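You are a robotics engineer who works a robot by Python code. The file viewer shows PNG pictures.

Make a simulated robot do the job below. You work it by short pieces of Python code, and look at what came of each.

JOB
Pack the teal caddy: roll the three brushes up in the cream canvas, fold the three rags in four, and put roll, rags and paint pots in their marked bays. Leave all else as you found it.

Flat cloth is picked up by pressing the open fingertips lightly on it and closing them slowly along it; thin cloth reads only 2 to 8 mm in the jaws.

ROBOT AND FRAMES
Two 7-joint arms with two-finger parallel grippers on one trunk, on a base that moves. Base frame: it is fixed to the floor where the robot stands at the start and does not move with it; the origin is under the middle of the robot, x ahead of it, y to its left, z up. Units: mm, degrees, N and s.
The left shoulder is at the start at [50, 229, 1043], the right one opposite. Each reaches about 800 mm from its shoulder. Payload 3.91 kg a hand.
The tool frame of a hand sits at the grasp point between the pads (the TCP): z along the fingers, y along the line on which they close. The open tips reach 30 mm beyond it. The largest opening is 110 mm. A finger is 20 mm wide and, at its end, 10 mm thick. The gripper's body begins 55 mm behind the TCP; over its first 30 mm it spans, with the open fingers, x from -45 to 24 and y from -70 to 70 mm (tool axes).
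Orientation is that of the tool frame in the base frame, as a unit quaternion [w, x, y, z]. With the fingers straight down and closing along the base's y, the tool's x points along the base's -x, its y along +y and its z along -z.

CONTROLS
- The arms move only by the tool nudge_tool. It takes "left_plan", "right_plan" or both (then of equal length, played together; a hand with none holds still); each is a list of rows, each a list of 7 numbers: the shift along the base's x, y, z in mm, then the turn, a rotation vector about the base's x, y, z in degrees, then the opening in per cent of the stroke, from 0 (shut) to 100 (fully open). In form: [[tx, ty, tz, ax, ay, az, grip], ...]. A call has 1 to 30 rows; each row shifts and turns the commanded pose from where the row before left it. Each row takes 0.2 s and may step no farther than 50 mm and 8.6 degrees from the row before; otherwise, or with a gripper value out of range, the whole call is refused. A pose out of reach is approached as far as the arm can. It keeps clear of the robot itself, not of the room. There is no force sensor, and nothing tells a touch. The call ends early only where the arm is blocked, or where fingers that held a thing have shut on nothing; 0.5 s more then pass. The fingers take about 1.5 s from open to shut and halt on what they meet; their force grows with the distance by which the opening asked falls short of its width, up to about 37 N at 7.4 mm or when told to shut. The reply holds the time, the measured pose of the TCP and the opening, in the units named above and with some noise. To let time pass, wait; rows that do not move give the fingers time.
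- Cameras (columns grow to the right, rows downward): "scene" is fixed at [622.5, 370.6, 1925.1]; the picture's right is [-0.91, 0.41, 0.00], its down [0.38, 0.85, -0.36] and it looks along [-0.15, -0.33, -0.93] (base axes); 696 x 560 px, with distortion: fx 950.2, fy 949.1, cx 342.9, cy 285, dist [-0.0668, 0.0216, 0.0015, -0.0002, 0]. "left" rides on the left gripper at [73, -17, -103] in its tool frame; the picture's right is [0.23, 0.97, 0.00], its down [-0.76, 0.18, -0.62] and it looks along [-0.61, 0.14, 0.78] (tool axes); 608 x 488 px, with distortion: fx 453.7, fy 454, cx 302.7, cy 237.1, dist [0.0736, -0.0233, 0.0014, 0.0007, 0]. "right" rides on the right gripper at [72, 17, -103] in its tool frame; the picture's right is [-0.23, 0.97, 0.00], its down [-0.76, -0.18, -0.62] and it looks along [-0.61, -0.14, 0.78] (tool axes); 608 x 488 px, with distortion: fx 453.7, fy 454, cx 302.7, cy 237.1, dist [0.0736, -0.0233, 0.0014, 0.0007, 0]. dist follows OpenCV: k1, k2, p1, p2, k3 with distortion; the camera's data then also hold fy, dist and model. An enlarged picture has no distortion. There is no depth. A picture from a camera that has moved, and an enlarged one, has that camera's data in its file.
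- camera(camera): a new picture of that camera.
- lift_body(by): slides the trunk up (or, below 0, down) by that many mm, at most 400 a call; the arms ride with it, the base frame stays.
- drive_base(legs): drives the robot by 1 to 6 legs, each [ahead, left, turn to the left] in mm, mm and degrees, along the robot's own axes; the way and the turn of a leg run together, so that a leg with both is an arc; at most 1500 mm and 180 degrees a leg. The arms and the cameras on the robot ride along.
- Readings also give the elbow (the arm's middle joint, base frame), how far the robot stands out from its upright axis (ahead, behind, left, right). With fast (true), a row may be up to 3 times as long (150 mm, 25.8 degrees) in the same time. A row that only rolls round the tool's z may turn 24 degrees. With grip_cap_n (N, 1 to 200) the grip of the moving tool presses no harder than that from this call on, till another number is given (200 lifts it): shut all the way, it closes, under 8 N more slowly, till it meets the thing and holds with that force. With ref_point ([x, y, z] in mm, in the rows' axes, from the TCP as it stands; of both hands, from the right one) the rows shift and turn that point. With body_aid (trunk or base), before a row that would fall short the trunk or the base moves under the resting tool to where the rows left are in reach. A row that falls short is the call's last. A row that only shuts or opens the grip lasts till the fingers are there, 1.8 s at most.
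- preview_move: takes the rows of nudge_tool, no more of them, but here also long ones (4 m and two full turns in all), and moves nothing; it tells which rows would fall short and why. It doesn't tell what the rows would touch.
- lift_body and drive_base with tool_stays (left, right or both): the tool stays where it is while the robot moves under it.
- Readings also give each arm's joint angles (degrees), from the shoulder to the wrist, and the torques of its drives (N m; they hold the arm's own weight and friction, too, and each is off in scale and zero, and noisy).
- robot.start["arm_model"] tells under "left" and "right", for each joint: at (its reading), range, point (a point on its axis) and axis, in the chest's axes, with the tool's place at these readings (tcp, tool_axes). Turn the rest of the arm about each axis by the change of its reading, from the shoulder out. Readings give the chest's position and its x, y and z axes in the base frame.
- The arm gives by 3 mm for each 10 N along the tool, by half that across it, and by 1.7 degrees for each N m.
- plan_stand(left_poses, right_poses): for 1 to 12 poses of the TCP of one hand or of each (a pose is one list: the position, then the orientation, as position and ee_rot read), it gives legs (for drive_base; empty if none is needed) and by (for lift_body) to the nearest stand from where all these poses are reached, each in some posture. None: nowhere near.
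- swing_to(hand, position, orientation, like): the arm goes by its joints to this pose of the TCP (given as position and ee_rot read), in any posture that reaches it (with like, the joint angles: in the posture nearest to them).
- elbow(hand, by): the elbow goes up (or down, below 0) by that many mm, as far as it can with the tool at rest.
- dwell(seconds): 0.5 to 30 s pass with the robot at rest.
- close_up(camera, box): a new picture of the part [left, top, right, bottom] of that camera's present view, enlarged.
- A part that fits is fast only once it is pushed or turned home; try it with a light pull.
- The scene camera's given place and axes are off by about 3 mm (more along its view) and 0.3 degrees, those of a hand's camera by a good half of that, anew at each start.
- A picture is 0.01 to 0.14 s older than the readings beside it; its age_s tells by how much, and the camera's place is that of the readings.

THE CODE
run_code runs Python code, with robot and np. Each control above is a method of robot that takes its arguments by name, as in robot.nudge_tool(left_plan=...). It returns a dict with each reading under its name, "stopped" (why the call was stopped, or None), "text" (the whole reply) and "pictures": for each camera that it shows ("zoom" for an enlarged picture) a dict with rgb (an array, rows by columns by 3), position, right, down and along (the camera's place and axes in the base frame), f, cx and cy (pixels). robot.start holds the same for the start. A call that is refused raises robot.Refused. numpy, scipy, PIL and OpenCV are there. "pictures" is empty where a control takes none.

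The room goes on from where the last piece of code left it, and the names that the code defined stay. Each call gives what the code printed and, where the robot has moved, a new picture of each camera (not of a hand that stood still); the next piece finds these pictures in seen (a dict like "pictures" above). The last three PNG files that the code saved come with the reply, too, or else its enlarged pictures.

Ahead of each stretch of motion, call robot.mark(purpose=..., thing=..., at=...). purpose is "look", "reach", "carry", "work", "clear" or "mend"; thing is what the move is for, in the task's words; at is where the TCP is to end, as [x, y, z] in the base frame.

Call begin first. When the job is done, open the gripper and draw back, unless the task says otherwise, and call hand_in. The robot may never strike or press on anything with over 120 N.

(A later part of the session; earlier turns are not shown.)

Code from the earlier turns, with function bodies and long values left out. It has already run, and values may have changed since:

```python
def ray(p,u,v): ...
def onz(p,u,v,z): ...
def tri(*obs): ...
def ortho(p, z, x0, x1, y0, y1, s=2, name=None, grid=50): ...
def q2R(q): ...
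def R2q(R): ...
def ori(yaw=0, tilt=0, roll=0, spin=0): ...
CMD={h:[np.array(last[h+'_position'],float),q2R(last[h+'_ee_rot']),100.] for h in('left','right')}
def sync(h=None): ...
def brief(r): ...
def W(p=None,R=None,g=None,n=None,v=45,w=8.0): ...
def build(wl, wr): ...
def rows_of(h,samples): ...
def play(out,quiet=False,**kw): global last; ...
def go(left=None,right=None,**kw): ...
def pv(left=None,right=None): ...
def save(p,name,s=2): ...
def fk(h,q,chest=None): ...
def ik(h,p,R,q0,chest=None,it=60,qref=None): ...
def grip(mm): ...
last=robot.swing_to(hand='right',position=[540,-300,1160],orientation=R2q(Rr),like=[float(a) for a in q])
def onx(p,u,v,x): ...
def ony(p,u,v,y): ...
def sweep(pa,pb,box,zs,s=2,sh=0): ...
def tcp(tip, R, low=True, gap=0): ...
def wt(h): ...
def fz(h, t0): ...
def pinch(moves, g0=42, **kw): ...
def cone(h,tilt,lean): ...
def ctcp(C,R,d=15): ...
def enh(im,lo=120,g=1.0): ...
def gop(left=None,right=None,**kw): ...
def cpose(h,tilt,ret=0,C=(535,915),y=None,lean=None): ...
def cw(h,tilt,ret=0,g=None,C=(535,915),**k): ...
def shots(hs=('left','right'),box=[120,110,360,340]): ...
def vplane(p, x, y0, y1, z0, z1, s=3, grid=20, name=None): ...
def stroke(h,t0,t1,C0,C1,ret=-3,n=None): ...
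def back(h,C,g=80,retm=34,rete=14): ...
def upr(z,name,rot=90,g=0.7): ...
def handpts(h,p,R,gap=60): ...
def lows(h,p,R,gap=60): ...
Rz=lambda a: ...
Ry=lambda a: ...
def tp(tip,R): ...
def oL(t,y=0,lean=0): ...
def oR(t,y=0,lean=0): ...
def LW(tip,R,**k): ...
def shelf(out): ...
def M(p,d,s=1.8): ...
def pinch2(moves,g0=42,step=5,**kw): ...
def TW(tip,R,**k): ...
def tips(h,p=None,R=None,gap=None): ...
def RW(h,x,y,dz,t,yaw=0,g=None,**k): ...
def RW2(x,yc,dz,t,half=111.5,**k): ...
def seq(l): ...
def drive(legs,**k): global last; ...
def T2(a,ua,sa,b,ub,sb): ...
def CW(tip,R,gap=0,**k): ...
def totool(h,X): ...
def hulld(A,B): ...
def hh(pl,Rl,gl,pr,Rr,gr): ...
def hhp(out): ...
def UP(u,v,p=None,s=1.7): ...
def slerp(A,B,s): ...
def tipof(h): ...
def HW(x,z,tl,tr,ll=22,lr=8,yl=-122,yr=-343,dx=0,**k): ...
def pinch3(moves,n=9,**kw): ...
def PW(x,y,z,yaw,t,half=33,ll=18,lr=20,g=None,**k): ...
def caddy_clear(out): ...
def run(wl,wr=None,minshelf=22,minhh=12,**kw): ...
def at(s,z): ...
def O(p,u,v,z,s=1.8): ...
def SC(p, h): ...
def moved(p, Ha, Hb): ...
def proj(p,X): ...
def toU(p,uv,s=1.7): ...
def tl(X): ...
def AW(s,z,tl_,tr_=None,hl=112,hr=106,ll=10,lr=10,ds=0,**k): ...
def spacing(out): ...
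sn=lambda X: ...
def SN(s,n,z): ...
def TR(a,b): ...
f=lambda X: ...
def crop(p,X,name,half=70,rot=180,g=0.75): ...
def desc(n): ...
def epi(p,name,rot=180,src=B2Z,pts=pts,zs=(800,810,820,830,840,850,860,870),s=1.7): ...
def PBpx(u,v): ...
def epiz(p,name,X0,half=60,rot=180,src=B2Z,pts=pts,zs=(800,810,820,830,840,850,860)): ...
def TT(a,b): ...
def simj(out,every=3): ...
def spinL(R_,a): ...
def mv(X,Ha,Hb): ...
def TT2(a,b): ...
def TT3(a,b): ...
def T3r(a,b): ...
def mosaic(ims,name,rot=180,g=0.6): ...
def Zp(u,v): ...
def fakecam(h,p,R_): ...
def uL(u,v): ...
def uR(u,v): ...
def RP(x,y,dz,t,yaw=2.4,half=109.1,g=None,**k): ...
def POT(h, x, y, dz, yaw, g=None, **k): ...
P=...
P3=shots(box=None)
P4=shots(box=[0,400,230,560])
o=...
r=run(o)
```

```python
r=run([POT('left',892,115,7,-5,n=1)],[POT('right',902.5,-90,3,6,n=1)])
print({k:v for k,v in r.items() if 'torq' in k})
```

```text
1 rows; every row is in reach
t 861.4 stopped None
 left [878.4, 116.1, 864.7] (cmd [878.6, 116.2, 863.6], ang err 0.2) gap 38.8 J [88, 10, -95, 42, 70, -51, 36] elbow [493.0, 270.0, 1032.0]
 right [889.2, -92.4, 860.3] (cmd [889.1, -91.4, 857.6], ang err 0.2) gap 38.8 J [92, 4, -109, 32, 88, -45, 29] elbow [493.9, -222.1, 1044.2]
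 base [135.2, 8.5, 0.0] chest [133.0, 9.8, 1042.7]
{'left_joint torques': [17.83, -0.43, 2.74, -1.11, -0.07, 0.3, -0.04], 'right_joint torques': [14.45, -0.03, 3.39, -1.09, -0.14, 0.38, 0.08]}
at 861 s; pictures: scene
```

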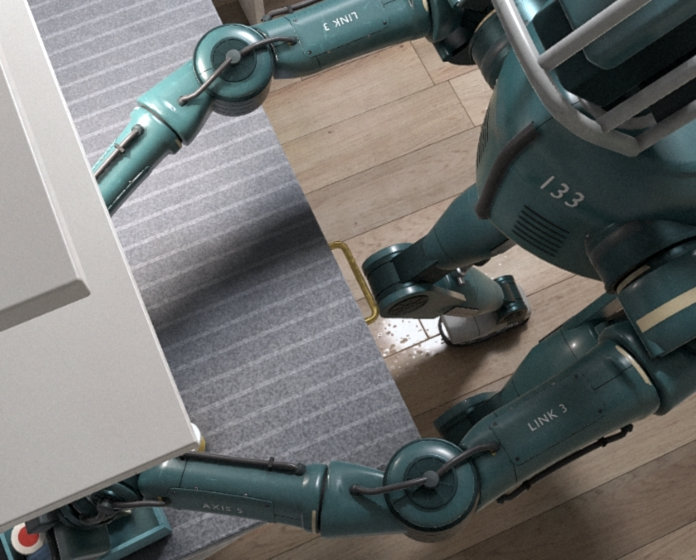

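```python
Y=T2(P['left'],(165,50),1.8,P3['left'],(105,273),1.8);print(Y)
robot.mark(purpose='clear',thing='paint pots',at=POT('left',886,115,55,-5)['p'].round().tolist())
o=build([POT('left',892,115,7.5,-5,g=grip(52),n=1),POT('left',890,115,25,-5,v=18),POT('left',880,115,58,-5,v=35)],
        [POT('right',902.5,-90,5,6,g=grip(52),n=1),POT('right',900.5,-90,25,6,v=21),POT('right',890,-92,58,6,v=35)])
# first row: only the fingers
o['left'][0]=(CMD['left'][0].copy(),CMD['left'][1],grip(52));o['right'][0]=(CMD['right'][0].copy(),CMD['right'][1],grip(52))
r=run(o)
if r is not None and not r['stopped']:
    robot.mark(purpose='reach',thing='paint pots',at=POT('left',697.5,82,0,-12)['p'].round().tolist())
    o=build([POT('left',760,95,62,-10,g=grip(60),v=42),POT('left',705,84,56,-12,g=grip(60),v=30),POT('left',694,82.5,36,-12,g=grip(60),v=24)],
            [W([775,-150,945],ori(4,32),g=grip(70)),W([715,-185,960],ori(2,27),g=grip(80)),W([690,-200,962],ori(0,25),g=grip(80))])
    caddy_clear(o)
    r=run(o)
P6=shots(box=[0,400,230,560])
```

```text
(array([697.4,  81.2, 849.6]), [0.2, 0.2])
3 rows; every row is in reach
t 862.7 stopped None
 left [866.0, 116.7, 914.4] (cmd [866.6, 116.2, 914.6], ang err 0.2) gap 51.7 J [94, 13, -95, 50, 72, -56, 39] elbow [490.1, 288.9, 1062.0]
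 right [876.7, -95.0, 912.4] (cmd [876.6, -93.4, 912.6], ang err 0.2) gap 51.7 J [99, 8, -111, 43, 89, -48, 34] elbow [490.0, -246.8, 1084.0]
 base [135.1, 8.6, 0.0] chest [133.8, 9.8, 1042.4]
left caddy clearance (41, 'fing', 0, 2)
right caddy clearance (45, 'fing', 4, 0)
6 rows; every row is in reach
t 864.4 stopped None
 left [679.9, 85.4, 892.6] (cmd [680.8, 85.3, 892.6], ang err 0.5) gap 60.9 J [97, 33, -99, 106, 56, -66, 72] elbow [454.0, 390.0, 1072.0]
 right [689.4, -200.8, 962.2] (cmd [690.0, -200.0, 962.0], ang err 0.2) gap 79.6 J [120, 42, -115, 97, 91, -68, 54] elbow [396.8, -413.2, 1157.1]
 base [135.2, 8.6, 0.0] chest [133.4, 9.9, 1042.1]
at 864 s; pictures: scene, right, left, a.png, b.png, c.png
```

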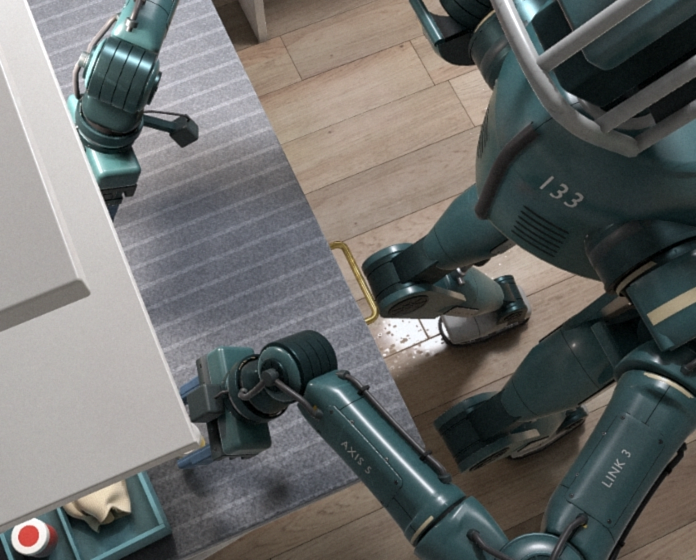

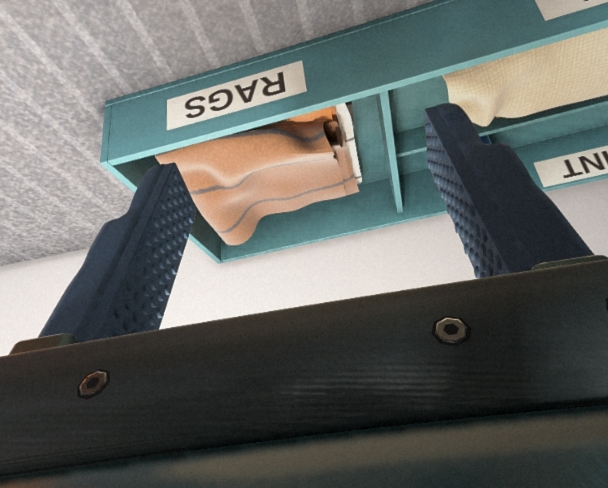

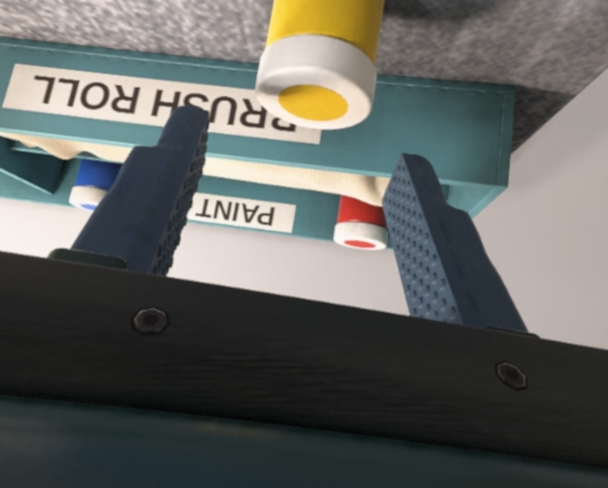

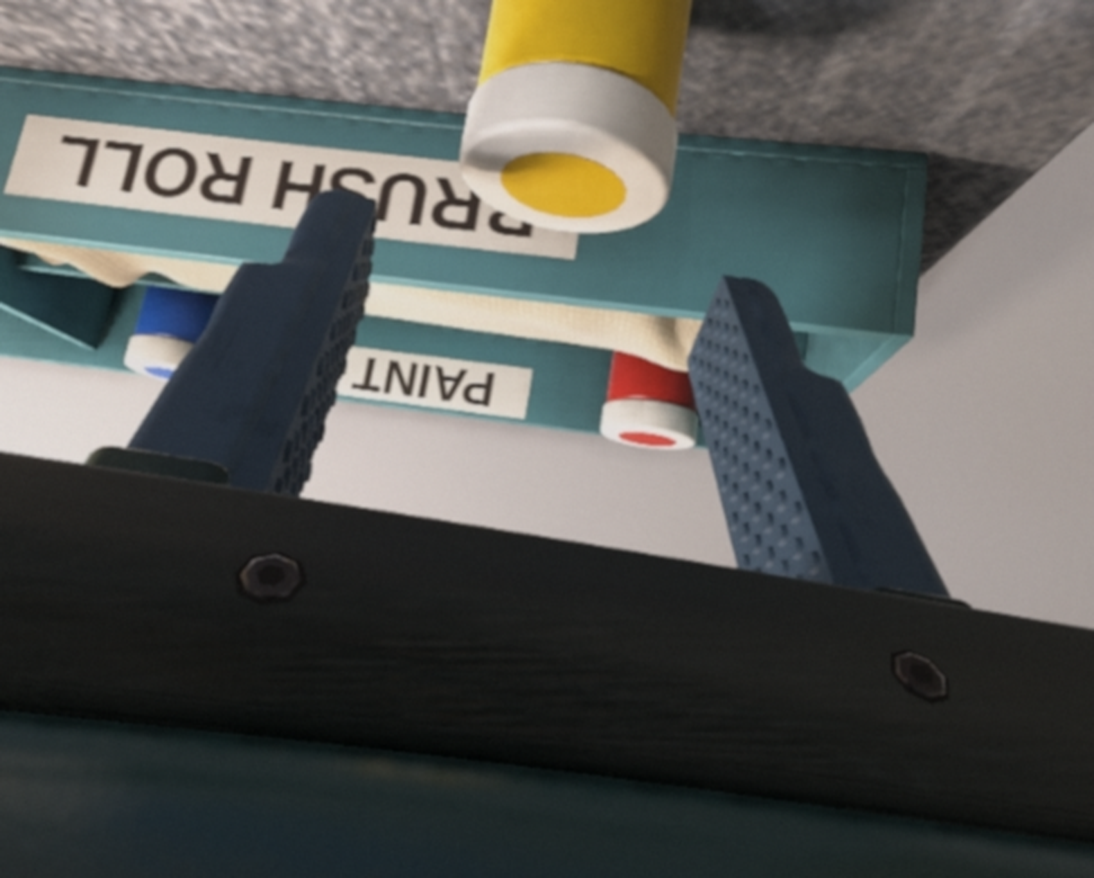

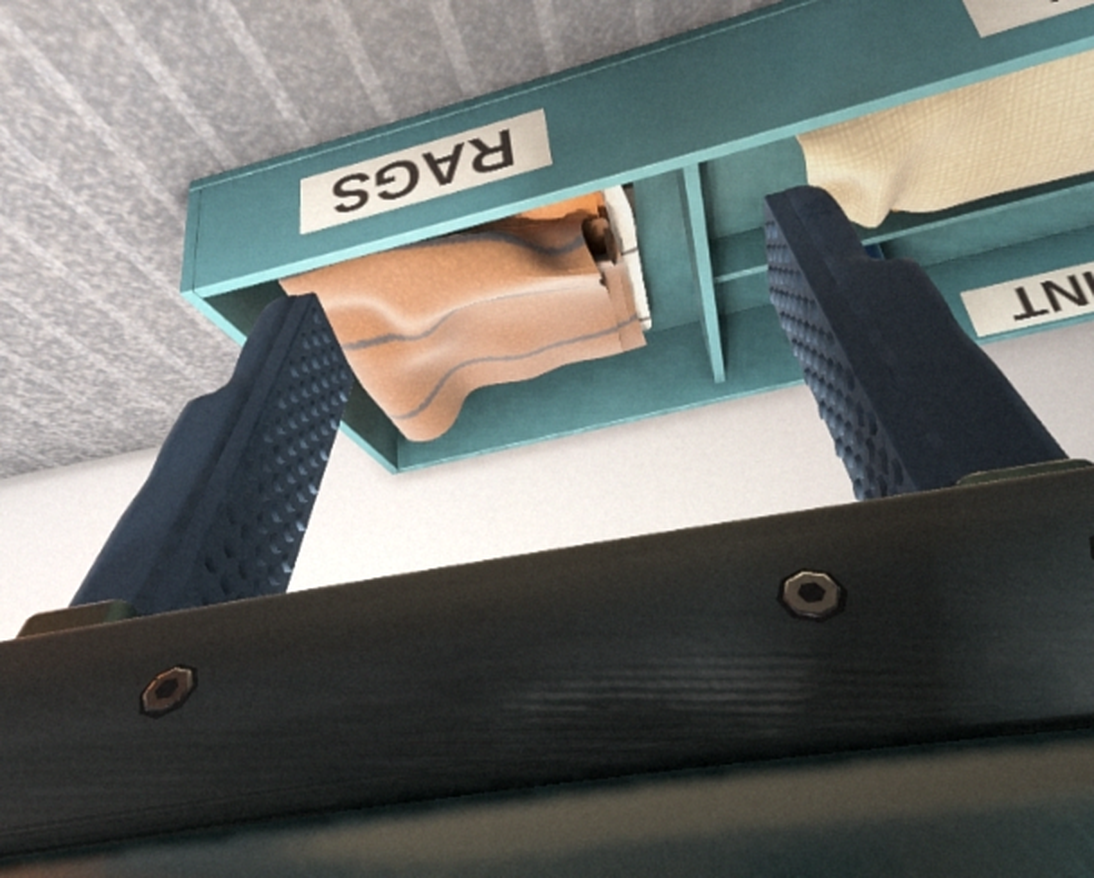

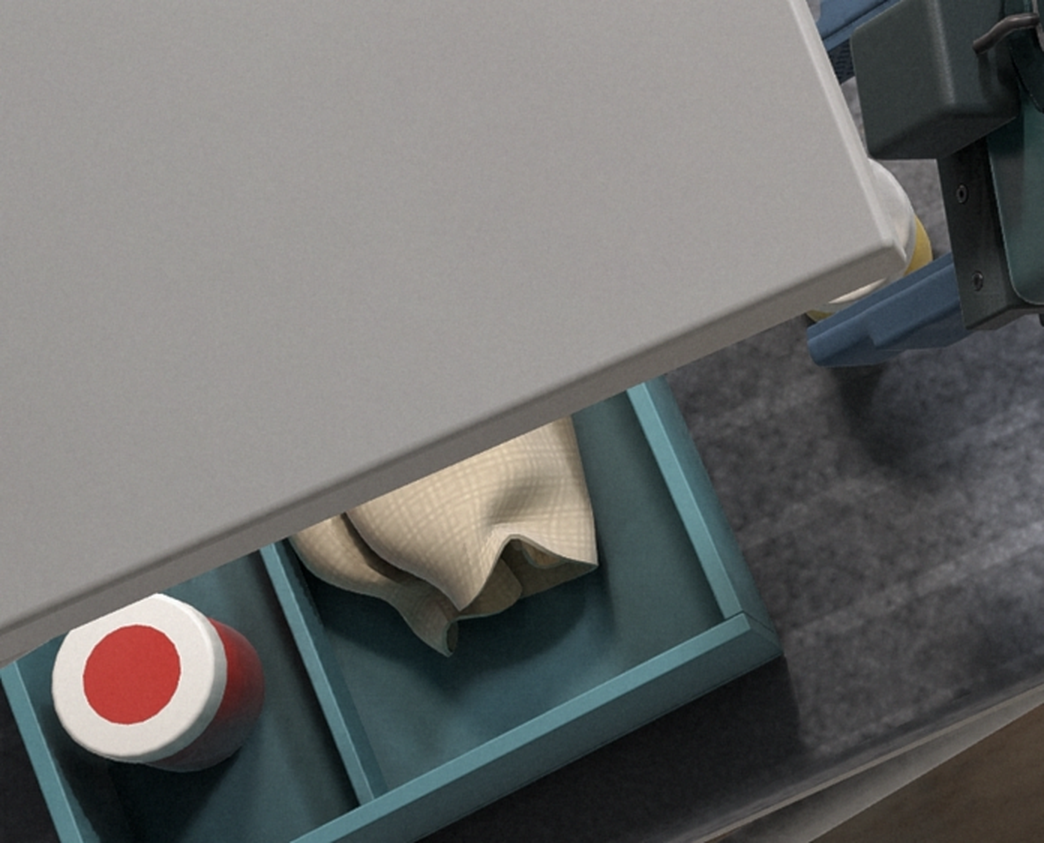

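```python
print(O(P6['left'],563,184,850).round(1))
r=run([POT('left',697.4,81.8,13,-12,g=grip(56),v=25),POT('left',697.4,81.8,0,-12,g=grip(56),v=14),W(g=0,n=1)],None,grip_cap_n=18)
P7=shots(hs=('left',),box=None)
o=build([POT('left',697.4,81.8,20,-12,v=20),POT('left',703,80,55,-12,v=36),POT('left',735,72,74,-11,v=39),POT('left',864,40,74,-10,v=40),POT('left',891,33,66,-10,v=30),POT('left',896,32,46,-10,v=22),POT('left',896.5,32,16,-10,v=16),POT('left',896.5,32,6.5,-10,v=5)],None)
caddy_clear(o);pv(o)
```

```text
[696.2  81.7 850. ]
3 rows; every row is in reach
t 866.4 stopped None
 left [684.0, 85.3, 856.8] (cmd [684.2, 84.6, 856.6], ang err 0.4) gap 38.8 J [95, 32, -103, 105, 52, -63, 74] elbow [457.0, 385.1, 1058.9]
 right [689.7, -200.9, 962.1] (cmd [690.0, -200.0, 962.0], ang err 0.2) gap 79.6 J [121, 42, -116, 96, 92, -68, 53] elbow [396.0, -411.0, 1159.8]
 base [135.1, 8.6, 0.0] chest [133.4, 9.9, 1042.0]
left caddy clearance (18, 'fing', 1, 12)
13 rows; every row is in reach
at 866 s; pictures: scene, left, a.png
```

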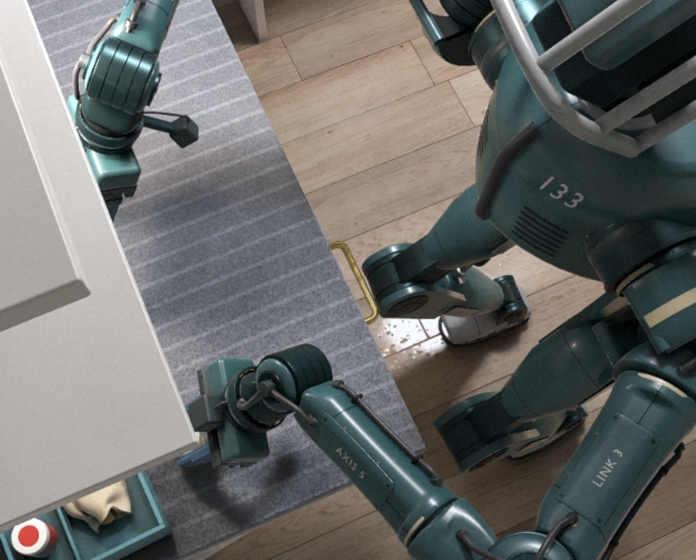

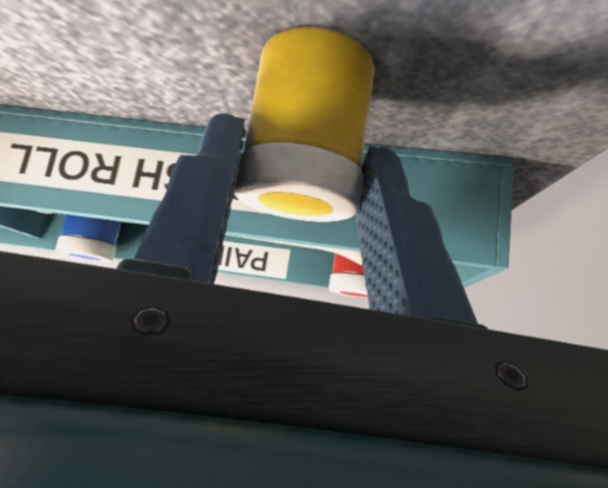

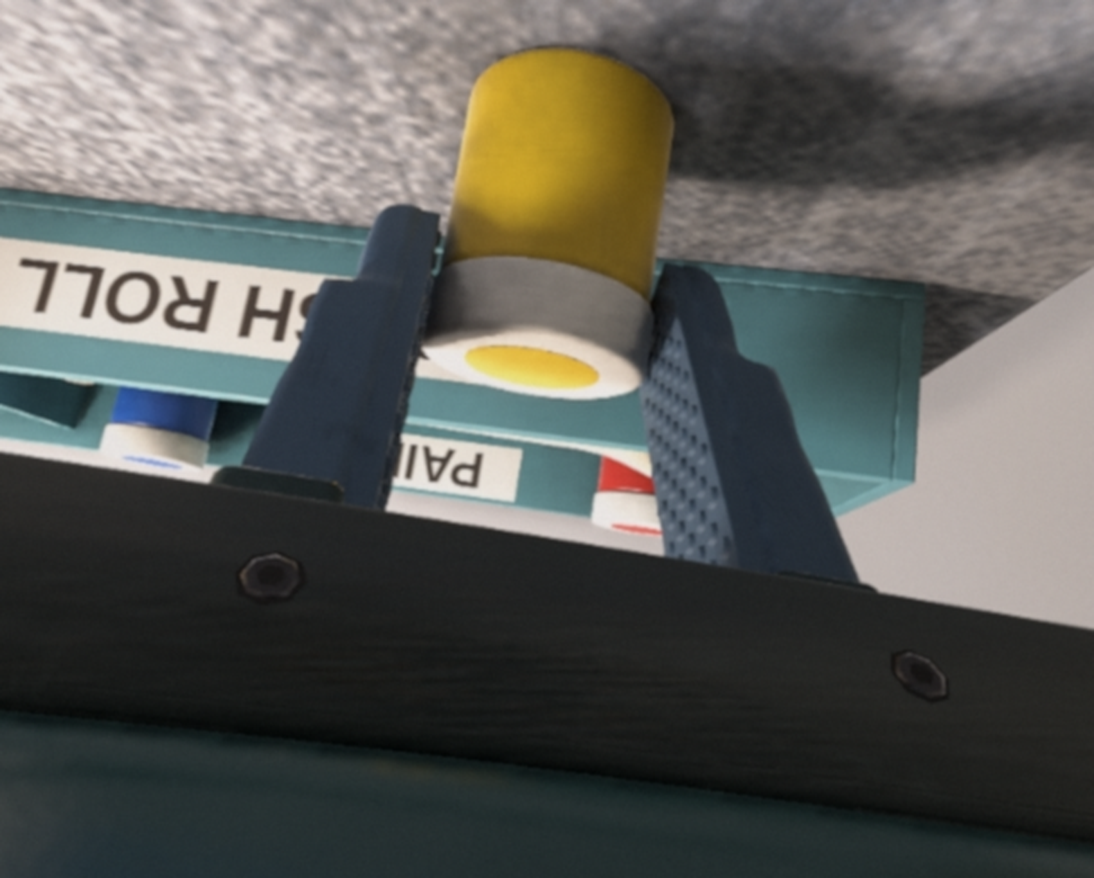

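```python
robot.mark(purpose='carry',thing='paint pots',at=POT('left',896.5,32,6.5,-10)['p'].round().tolist())
r=run(o)
print({k:v for k,v in r.items() if 'torq' in k})
P8=shots(box=None)
```

```text
13 rows; every row is in reach
t 869.5 stopped None
 left [883.1, 34.1, 864.9] (cmd [883.2, 34.3, 863.1], ang err 0.4) gap 38.8 J [87, -7, -92, 21, 75, -49, 24] elbow [488.9, 180.0, 1025.9]
 right [689.4, -200.9, 962.4] (cmd [690.0, -200.0, 962.0], ang err 0.2) gap 79.6 J [121, 41, -116, 96, 92, -68, 53] elbow [396.0, -411.0, 1159.8]
 base [135.1, 8.6, 0.0] chest [133.4, 9.6, 1041.4]
{'left_joint torques': [17.03, -0.13, 0.74, -1.32, 0.0, 0.34, -0.09], 'right_joint torques': [10.62, -1.69, 6.43, -2.28, -0.34, 0.33, 0.06]}
at 869 s; pictures: scene, left, a.png, b.png
```

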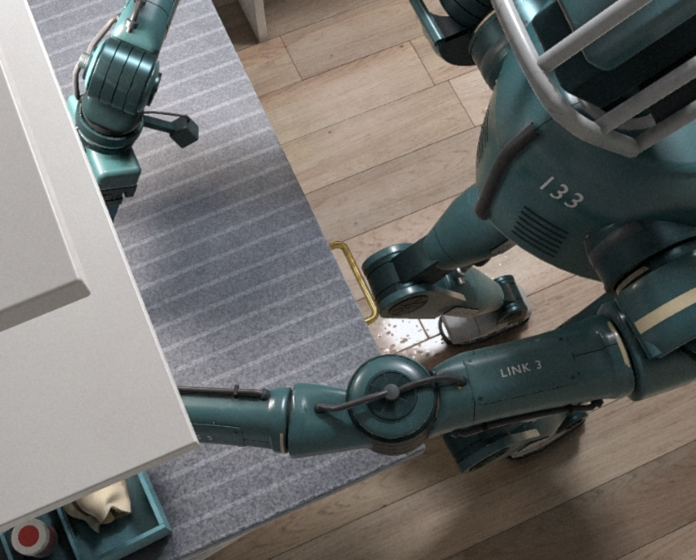

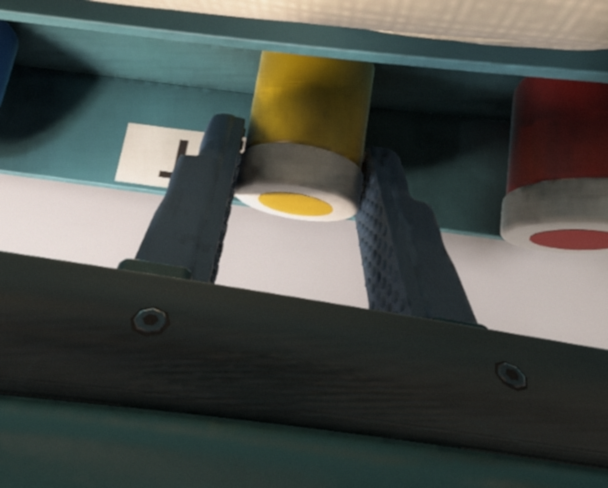

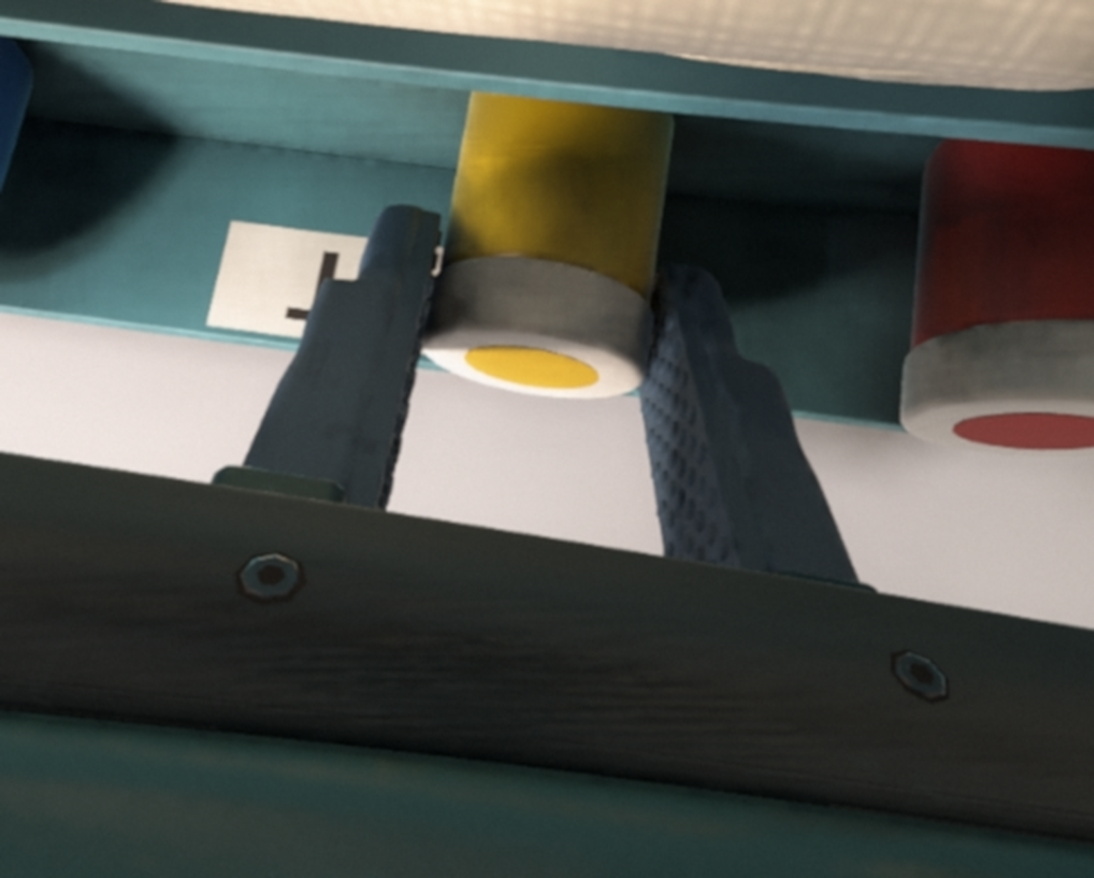

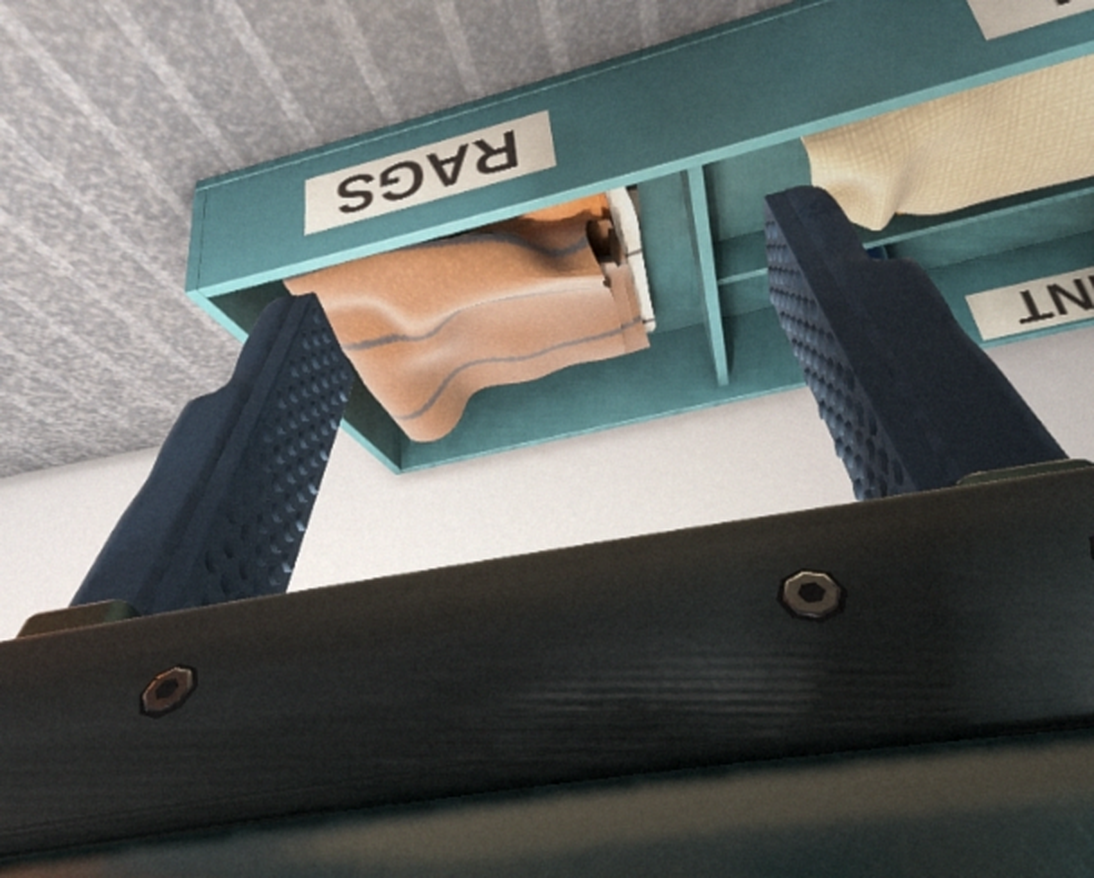

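```python
robot.mark(purpose='clear',thing='paint pots',at=[680,70,975])
o=build([W(g=grip(52),n=1),POT('left',894.5,32,25,-10,v=20),POT('left',884,34,60,-10,v=37),W([790,50,955],ori(-7,32),g=grip(80)),W([715,64,972],ori(-4,27),g=100),W([680,70,975],ori(-3,25),g=100)],
        [W(n=1),W(n=1),W(n=1),W(),W(g=100),W(g=100)])
caddy_clear(o)
r=run(o)
P9=shots(box=[0,400,230,560])
```

```text
left caddy clearance (13, 'fing', 1, 0)
right caddy clearance (1000000000.0,)
9 rows; every row is in reach
t 872.0 stopped None
 left [679.5, 70.5, 975.0] (cmd [680.0, 70.0, 975.0], ang err 0.4) gap 109.8 J [106, 24, -92, 90, 82, -83, 65] elbow [465.1, 343.6, 1122.0]
 right [689.8, -201.1, 962.0] (cmd [690.0, -200.0, 962.0], ang err 0.2) gap 109.5 J [121, 42, -116, 96, 92, -68, 53] elbow [395.9, -412.0, 1159.9]
 base [135.2, 8.6, 0.0] chest [133.8, 9.5, 1041.8]
at 872 s; pictures: scene, right, left, a.png, b.png, c.png
```

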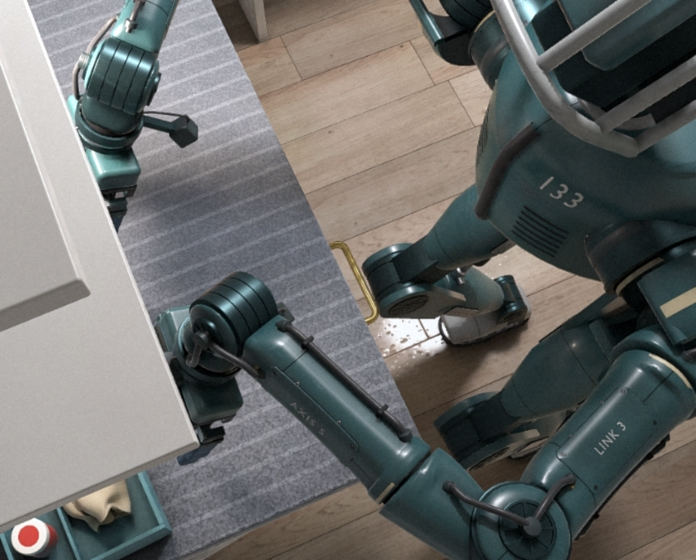

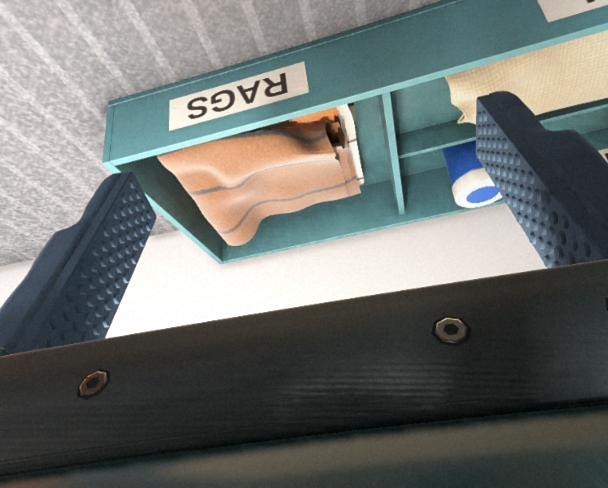

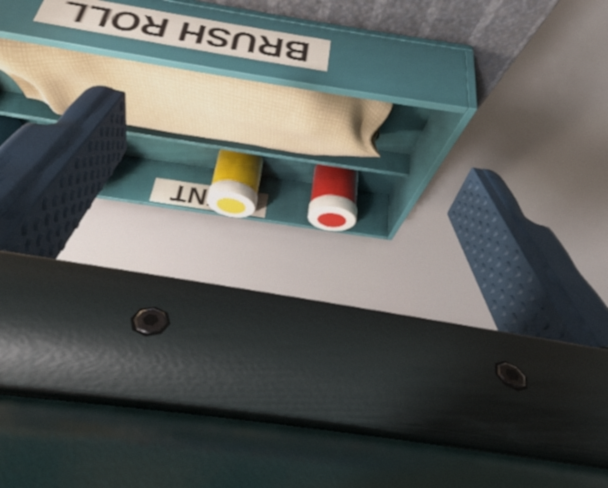

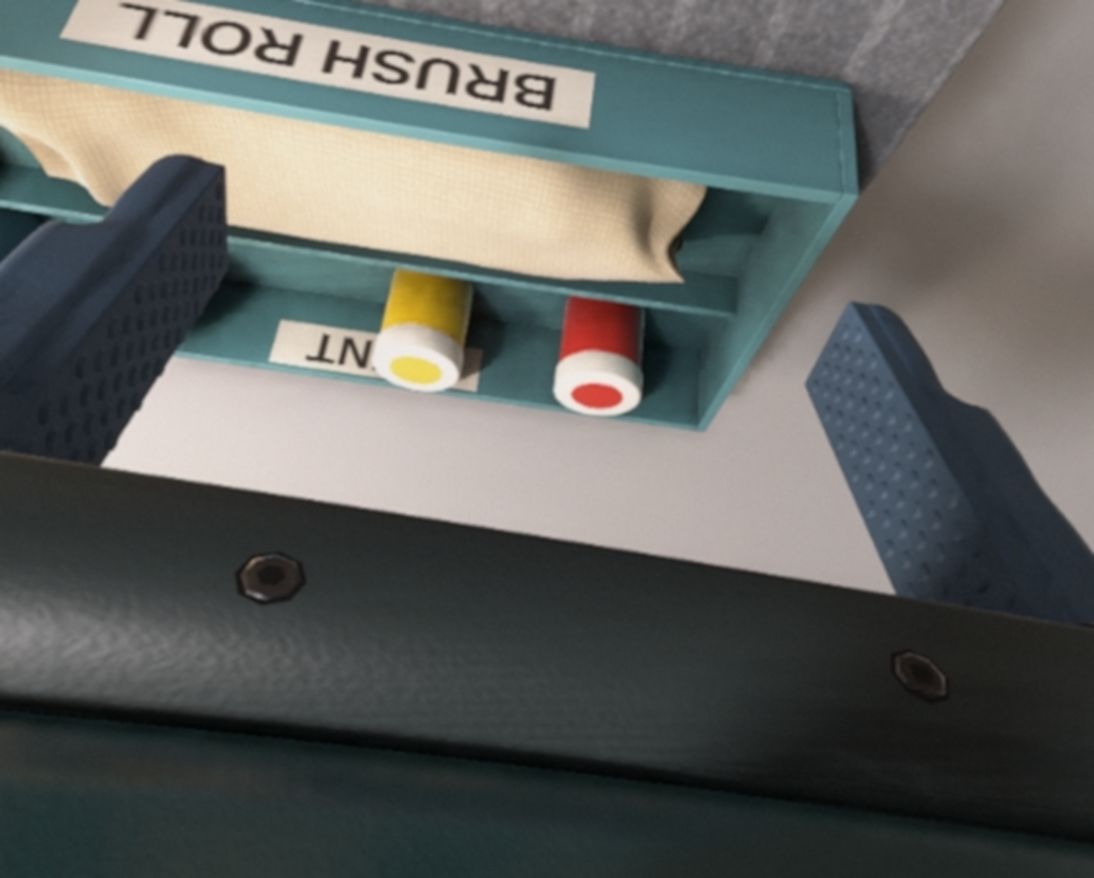

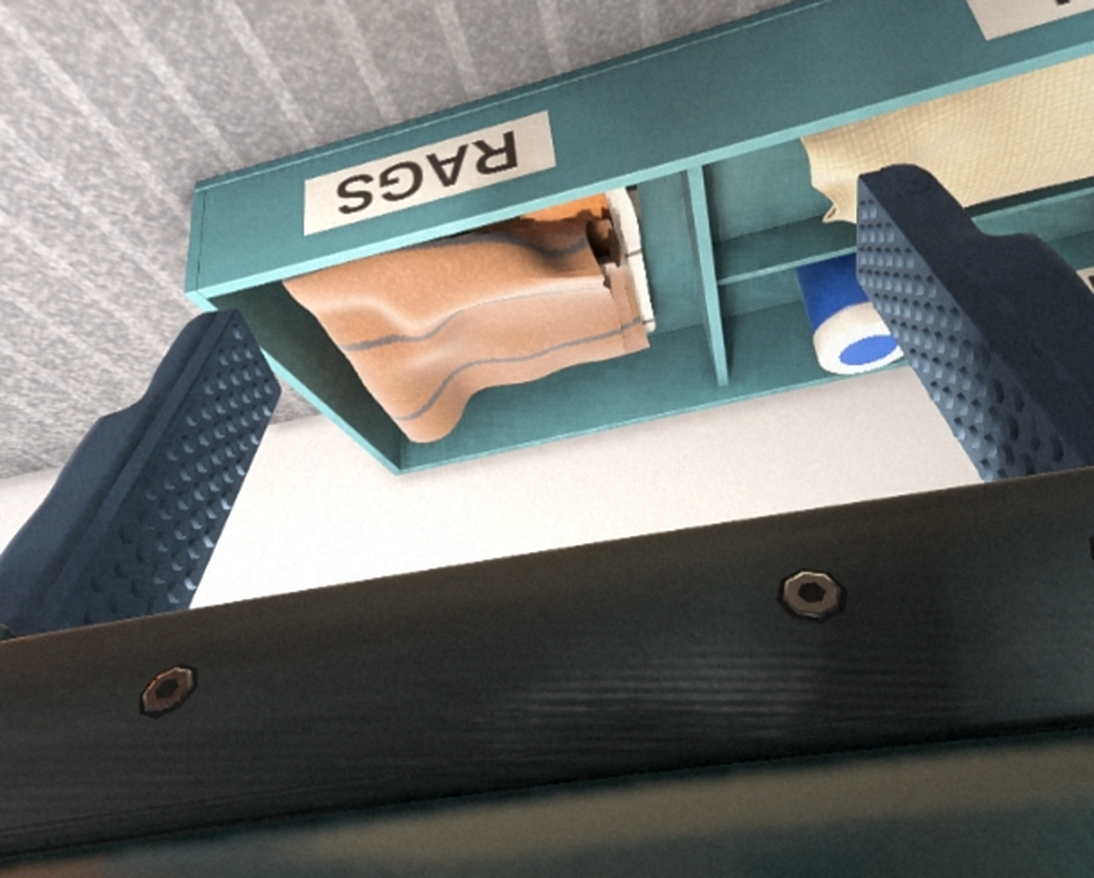

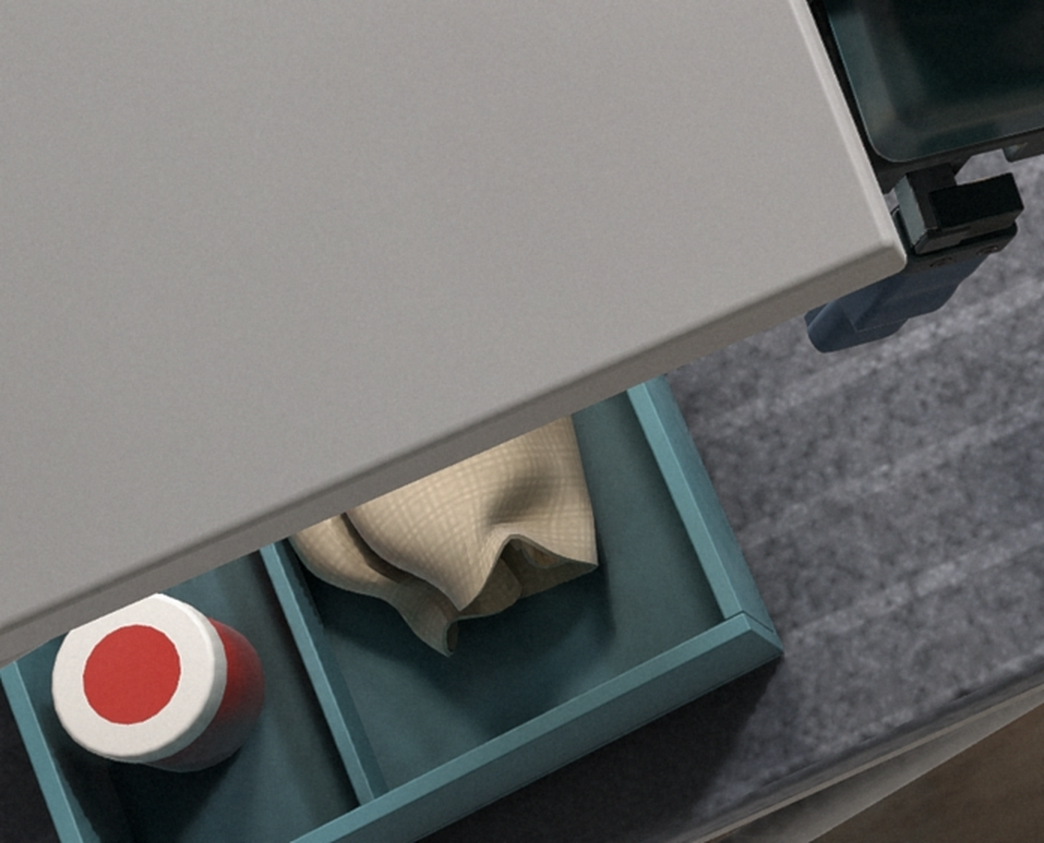

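```python
from PIL import Image
s0=robot.start['pictures']['scene']['rgb'];s1=robot.camera(camera='scene')['pictures']['scene']['rgb']
Image.fromarray(np.hstack([s0,s1]).astype('uint8')).save('a.png')
z=robot.close_up(camera='right',box=[90,40,420,290])['pictures']['zoom'];Image.fromarray(z['rgb'][::-1,::-1].astype('uint8')).resize((1000,int(1000*z['rgb'].shape[0]/z['rgb'].shape[1]))).save('b.png')
z=robot.close_up(camera='left',box=[0,0,490,260])['pictures']['zoom'];Image.fromarray(z['rgb'][::-1,::-1].astype('uint8')).resize((1100,int(1100*z['rgb'].shape[0]/z['rgb'].shape[1]))).save('c.png')
```

```text
at 872 s; pictures: a.png, b.png, c.png
```

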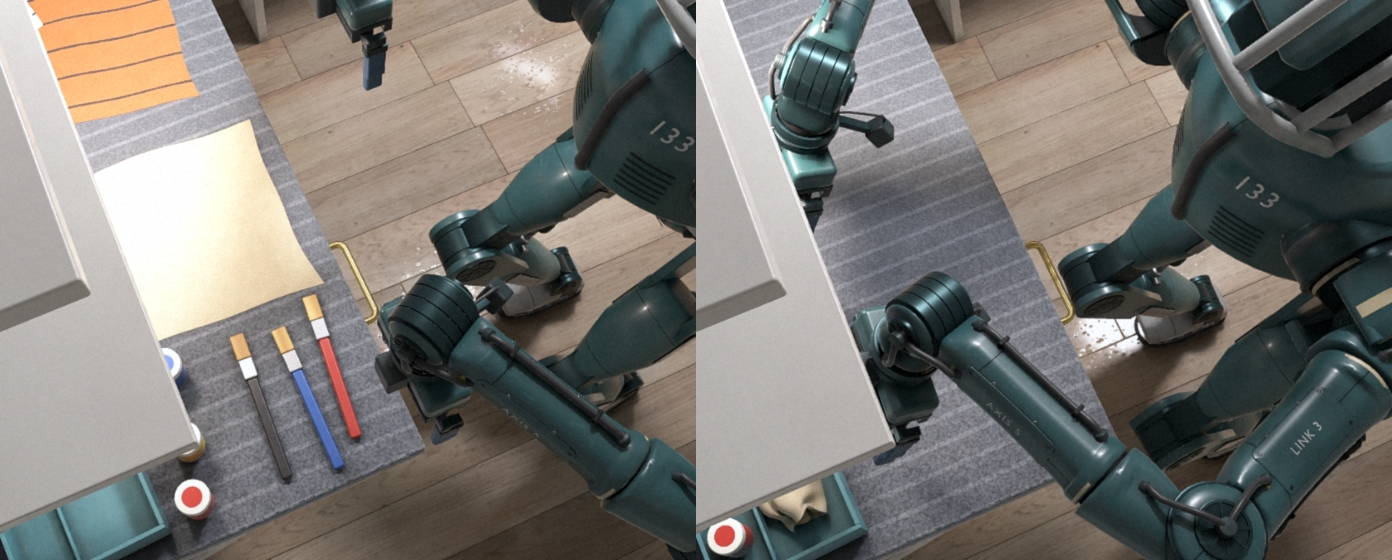

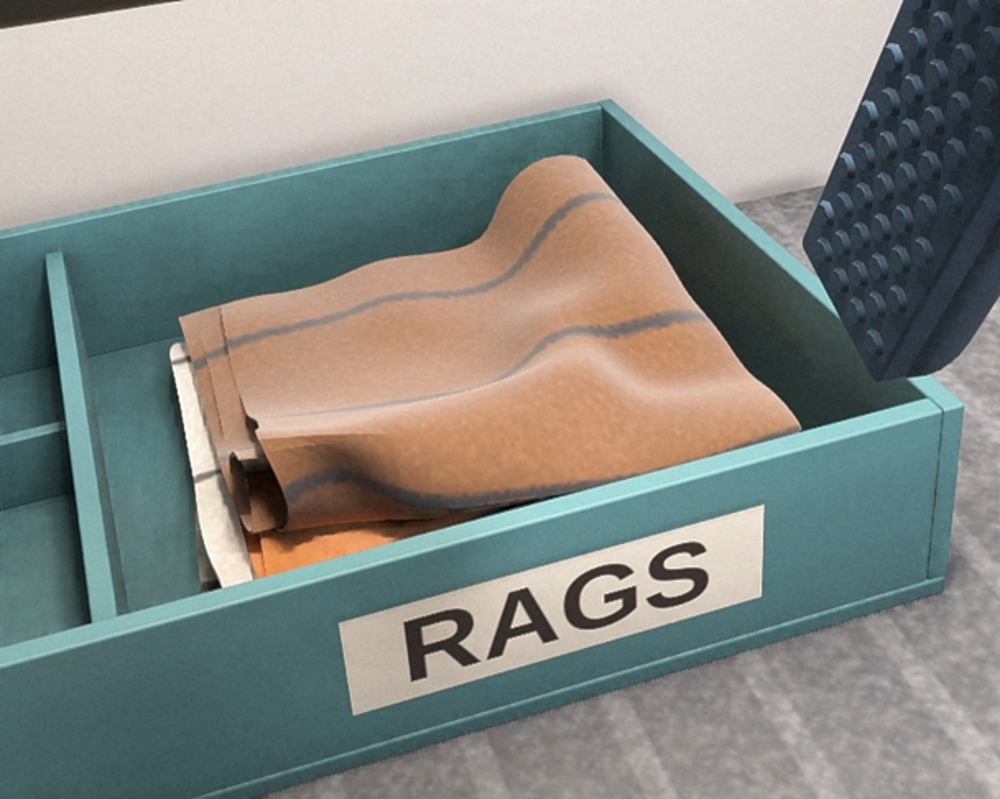

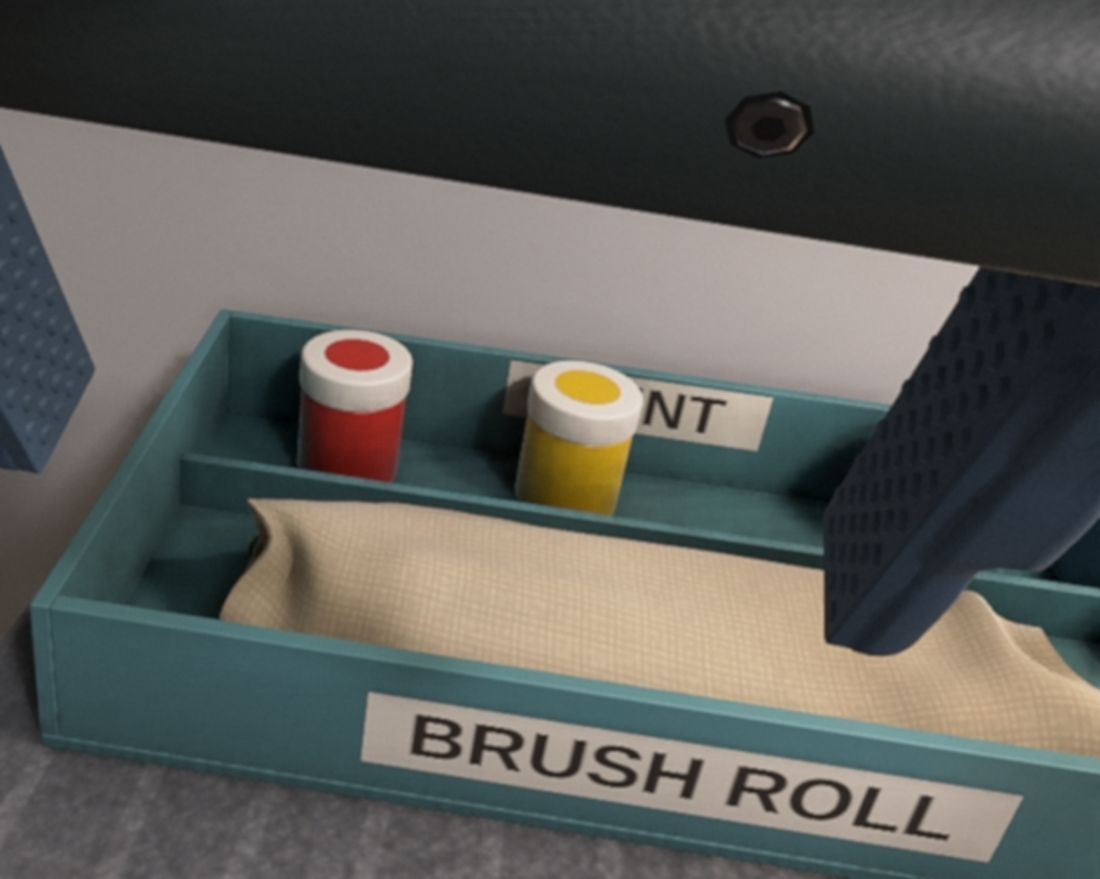

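Request:
hand_in()

```text
Handed in.
```

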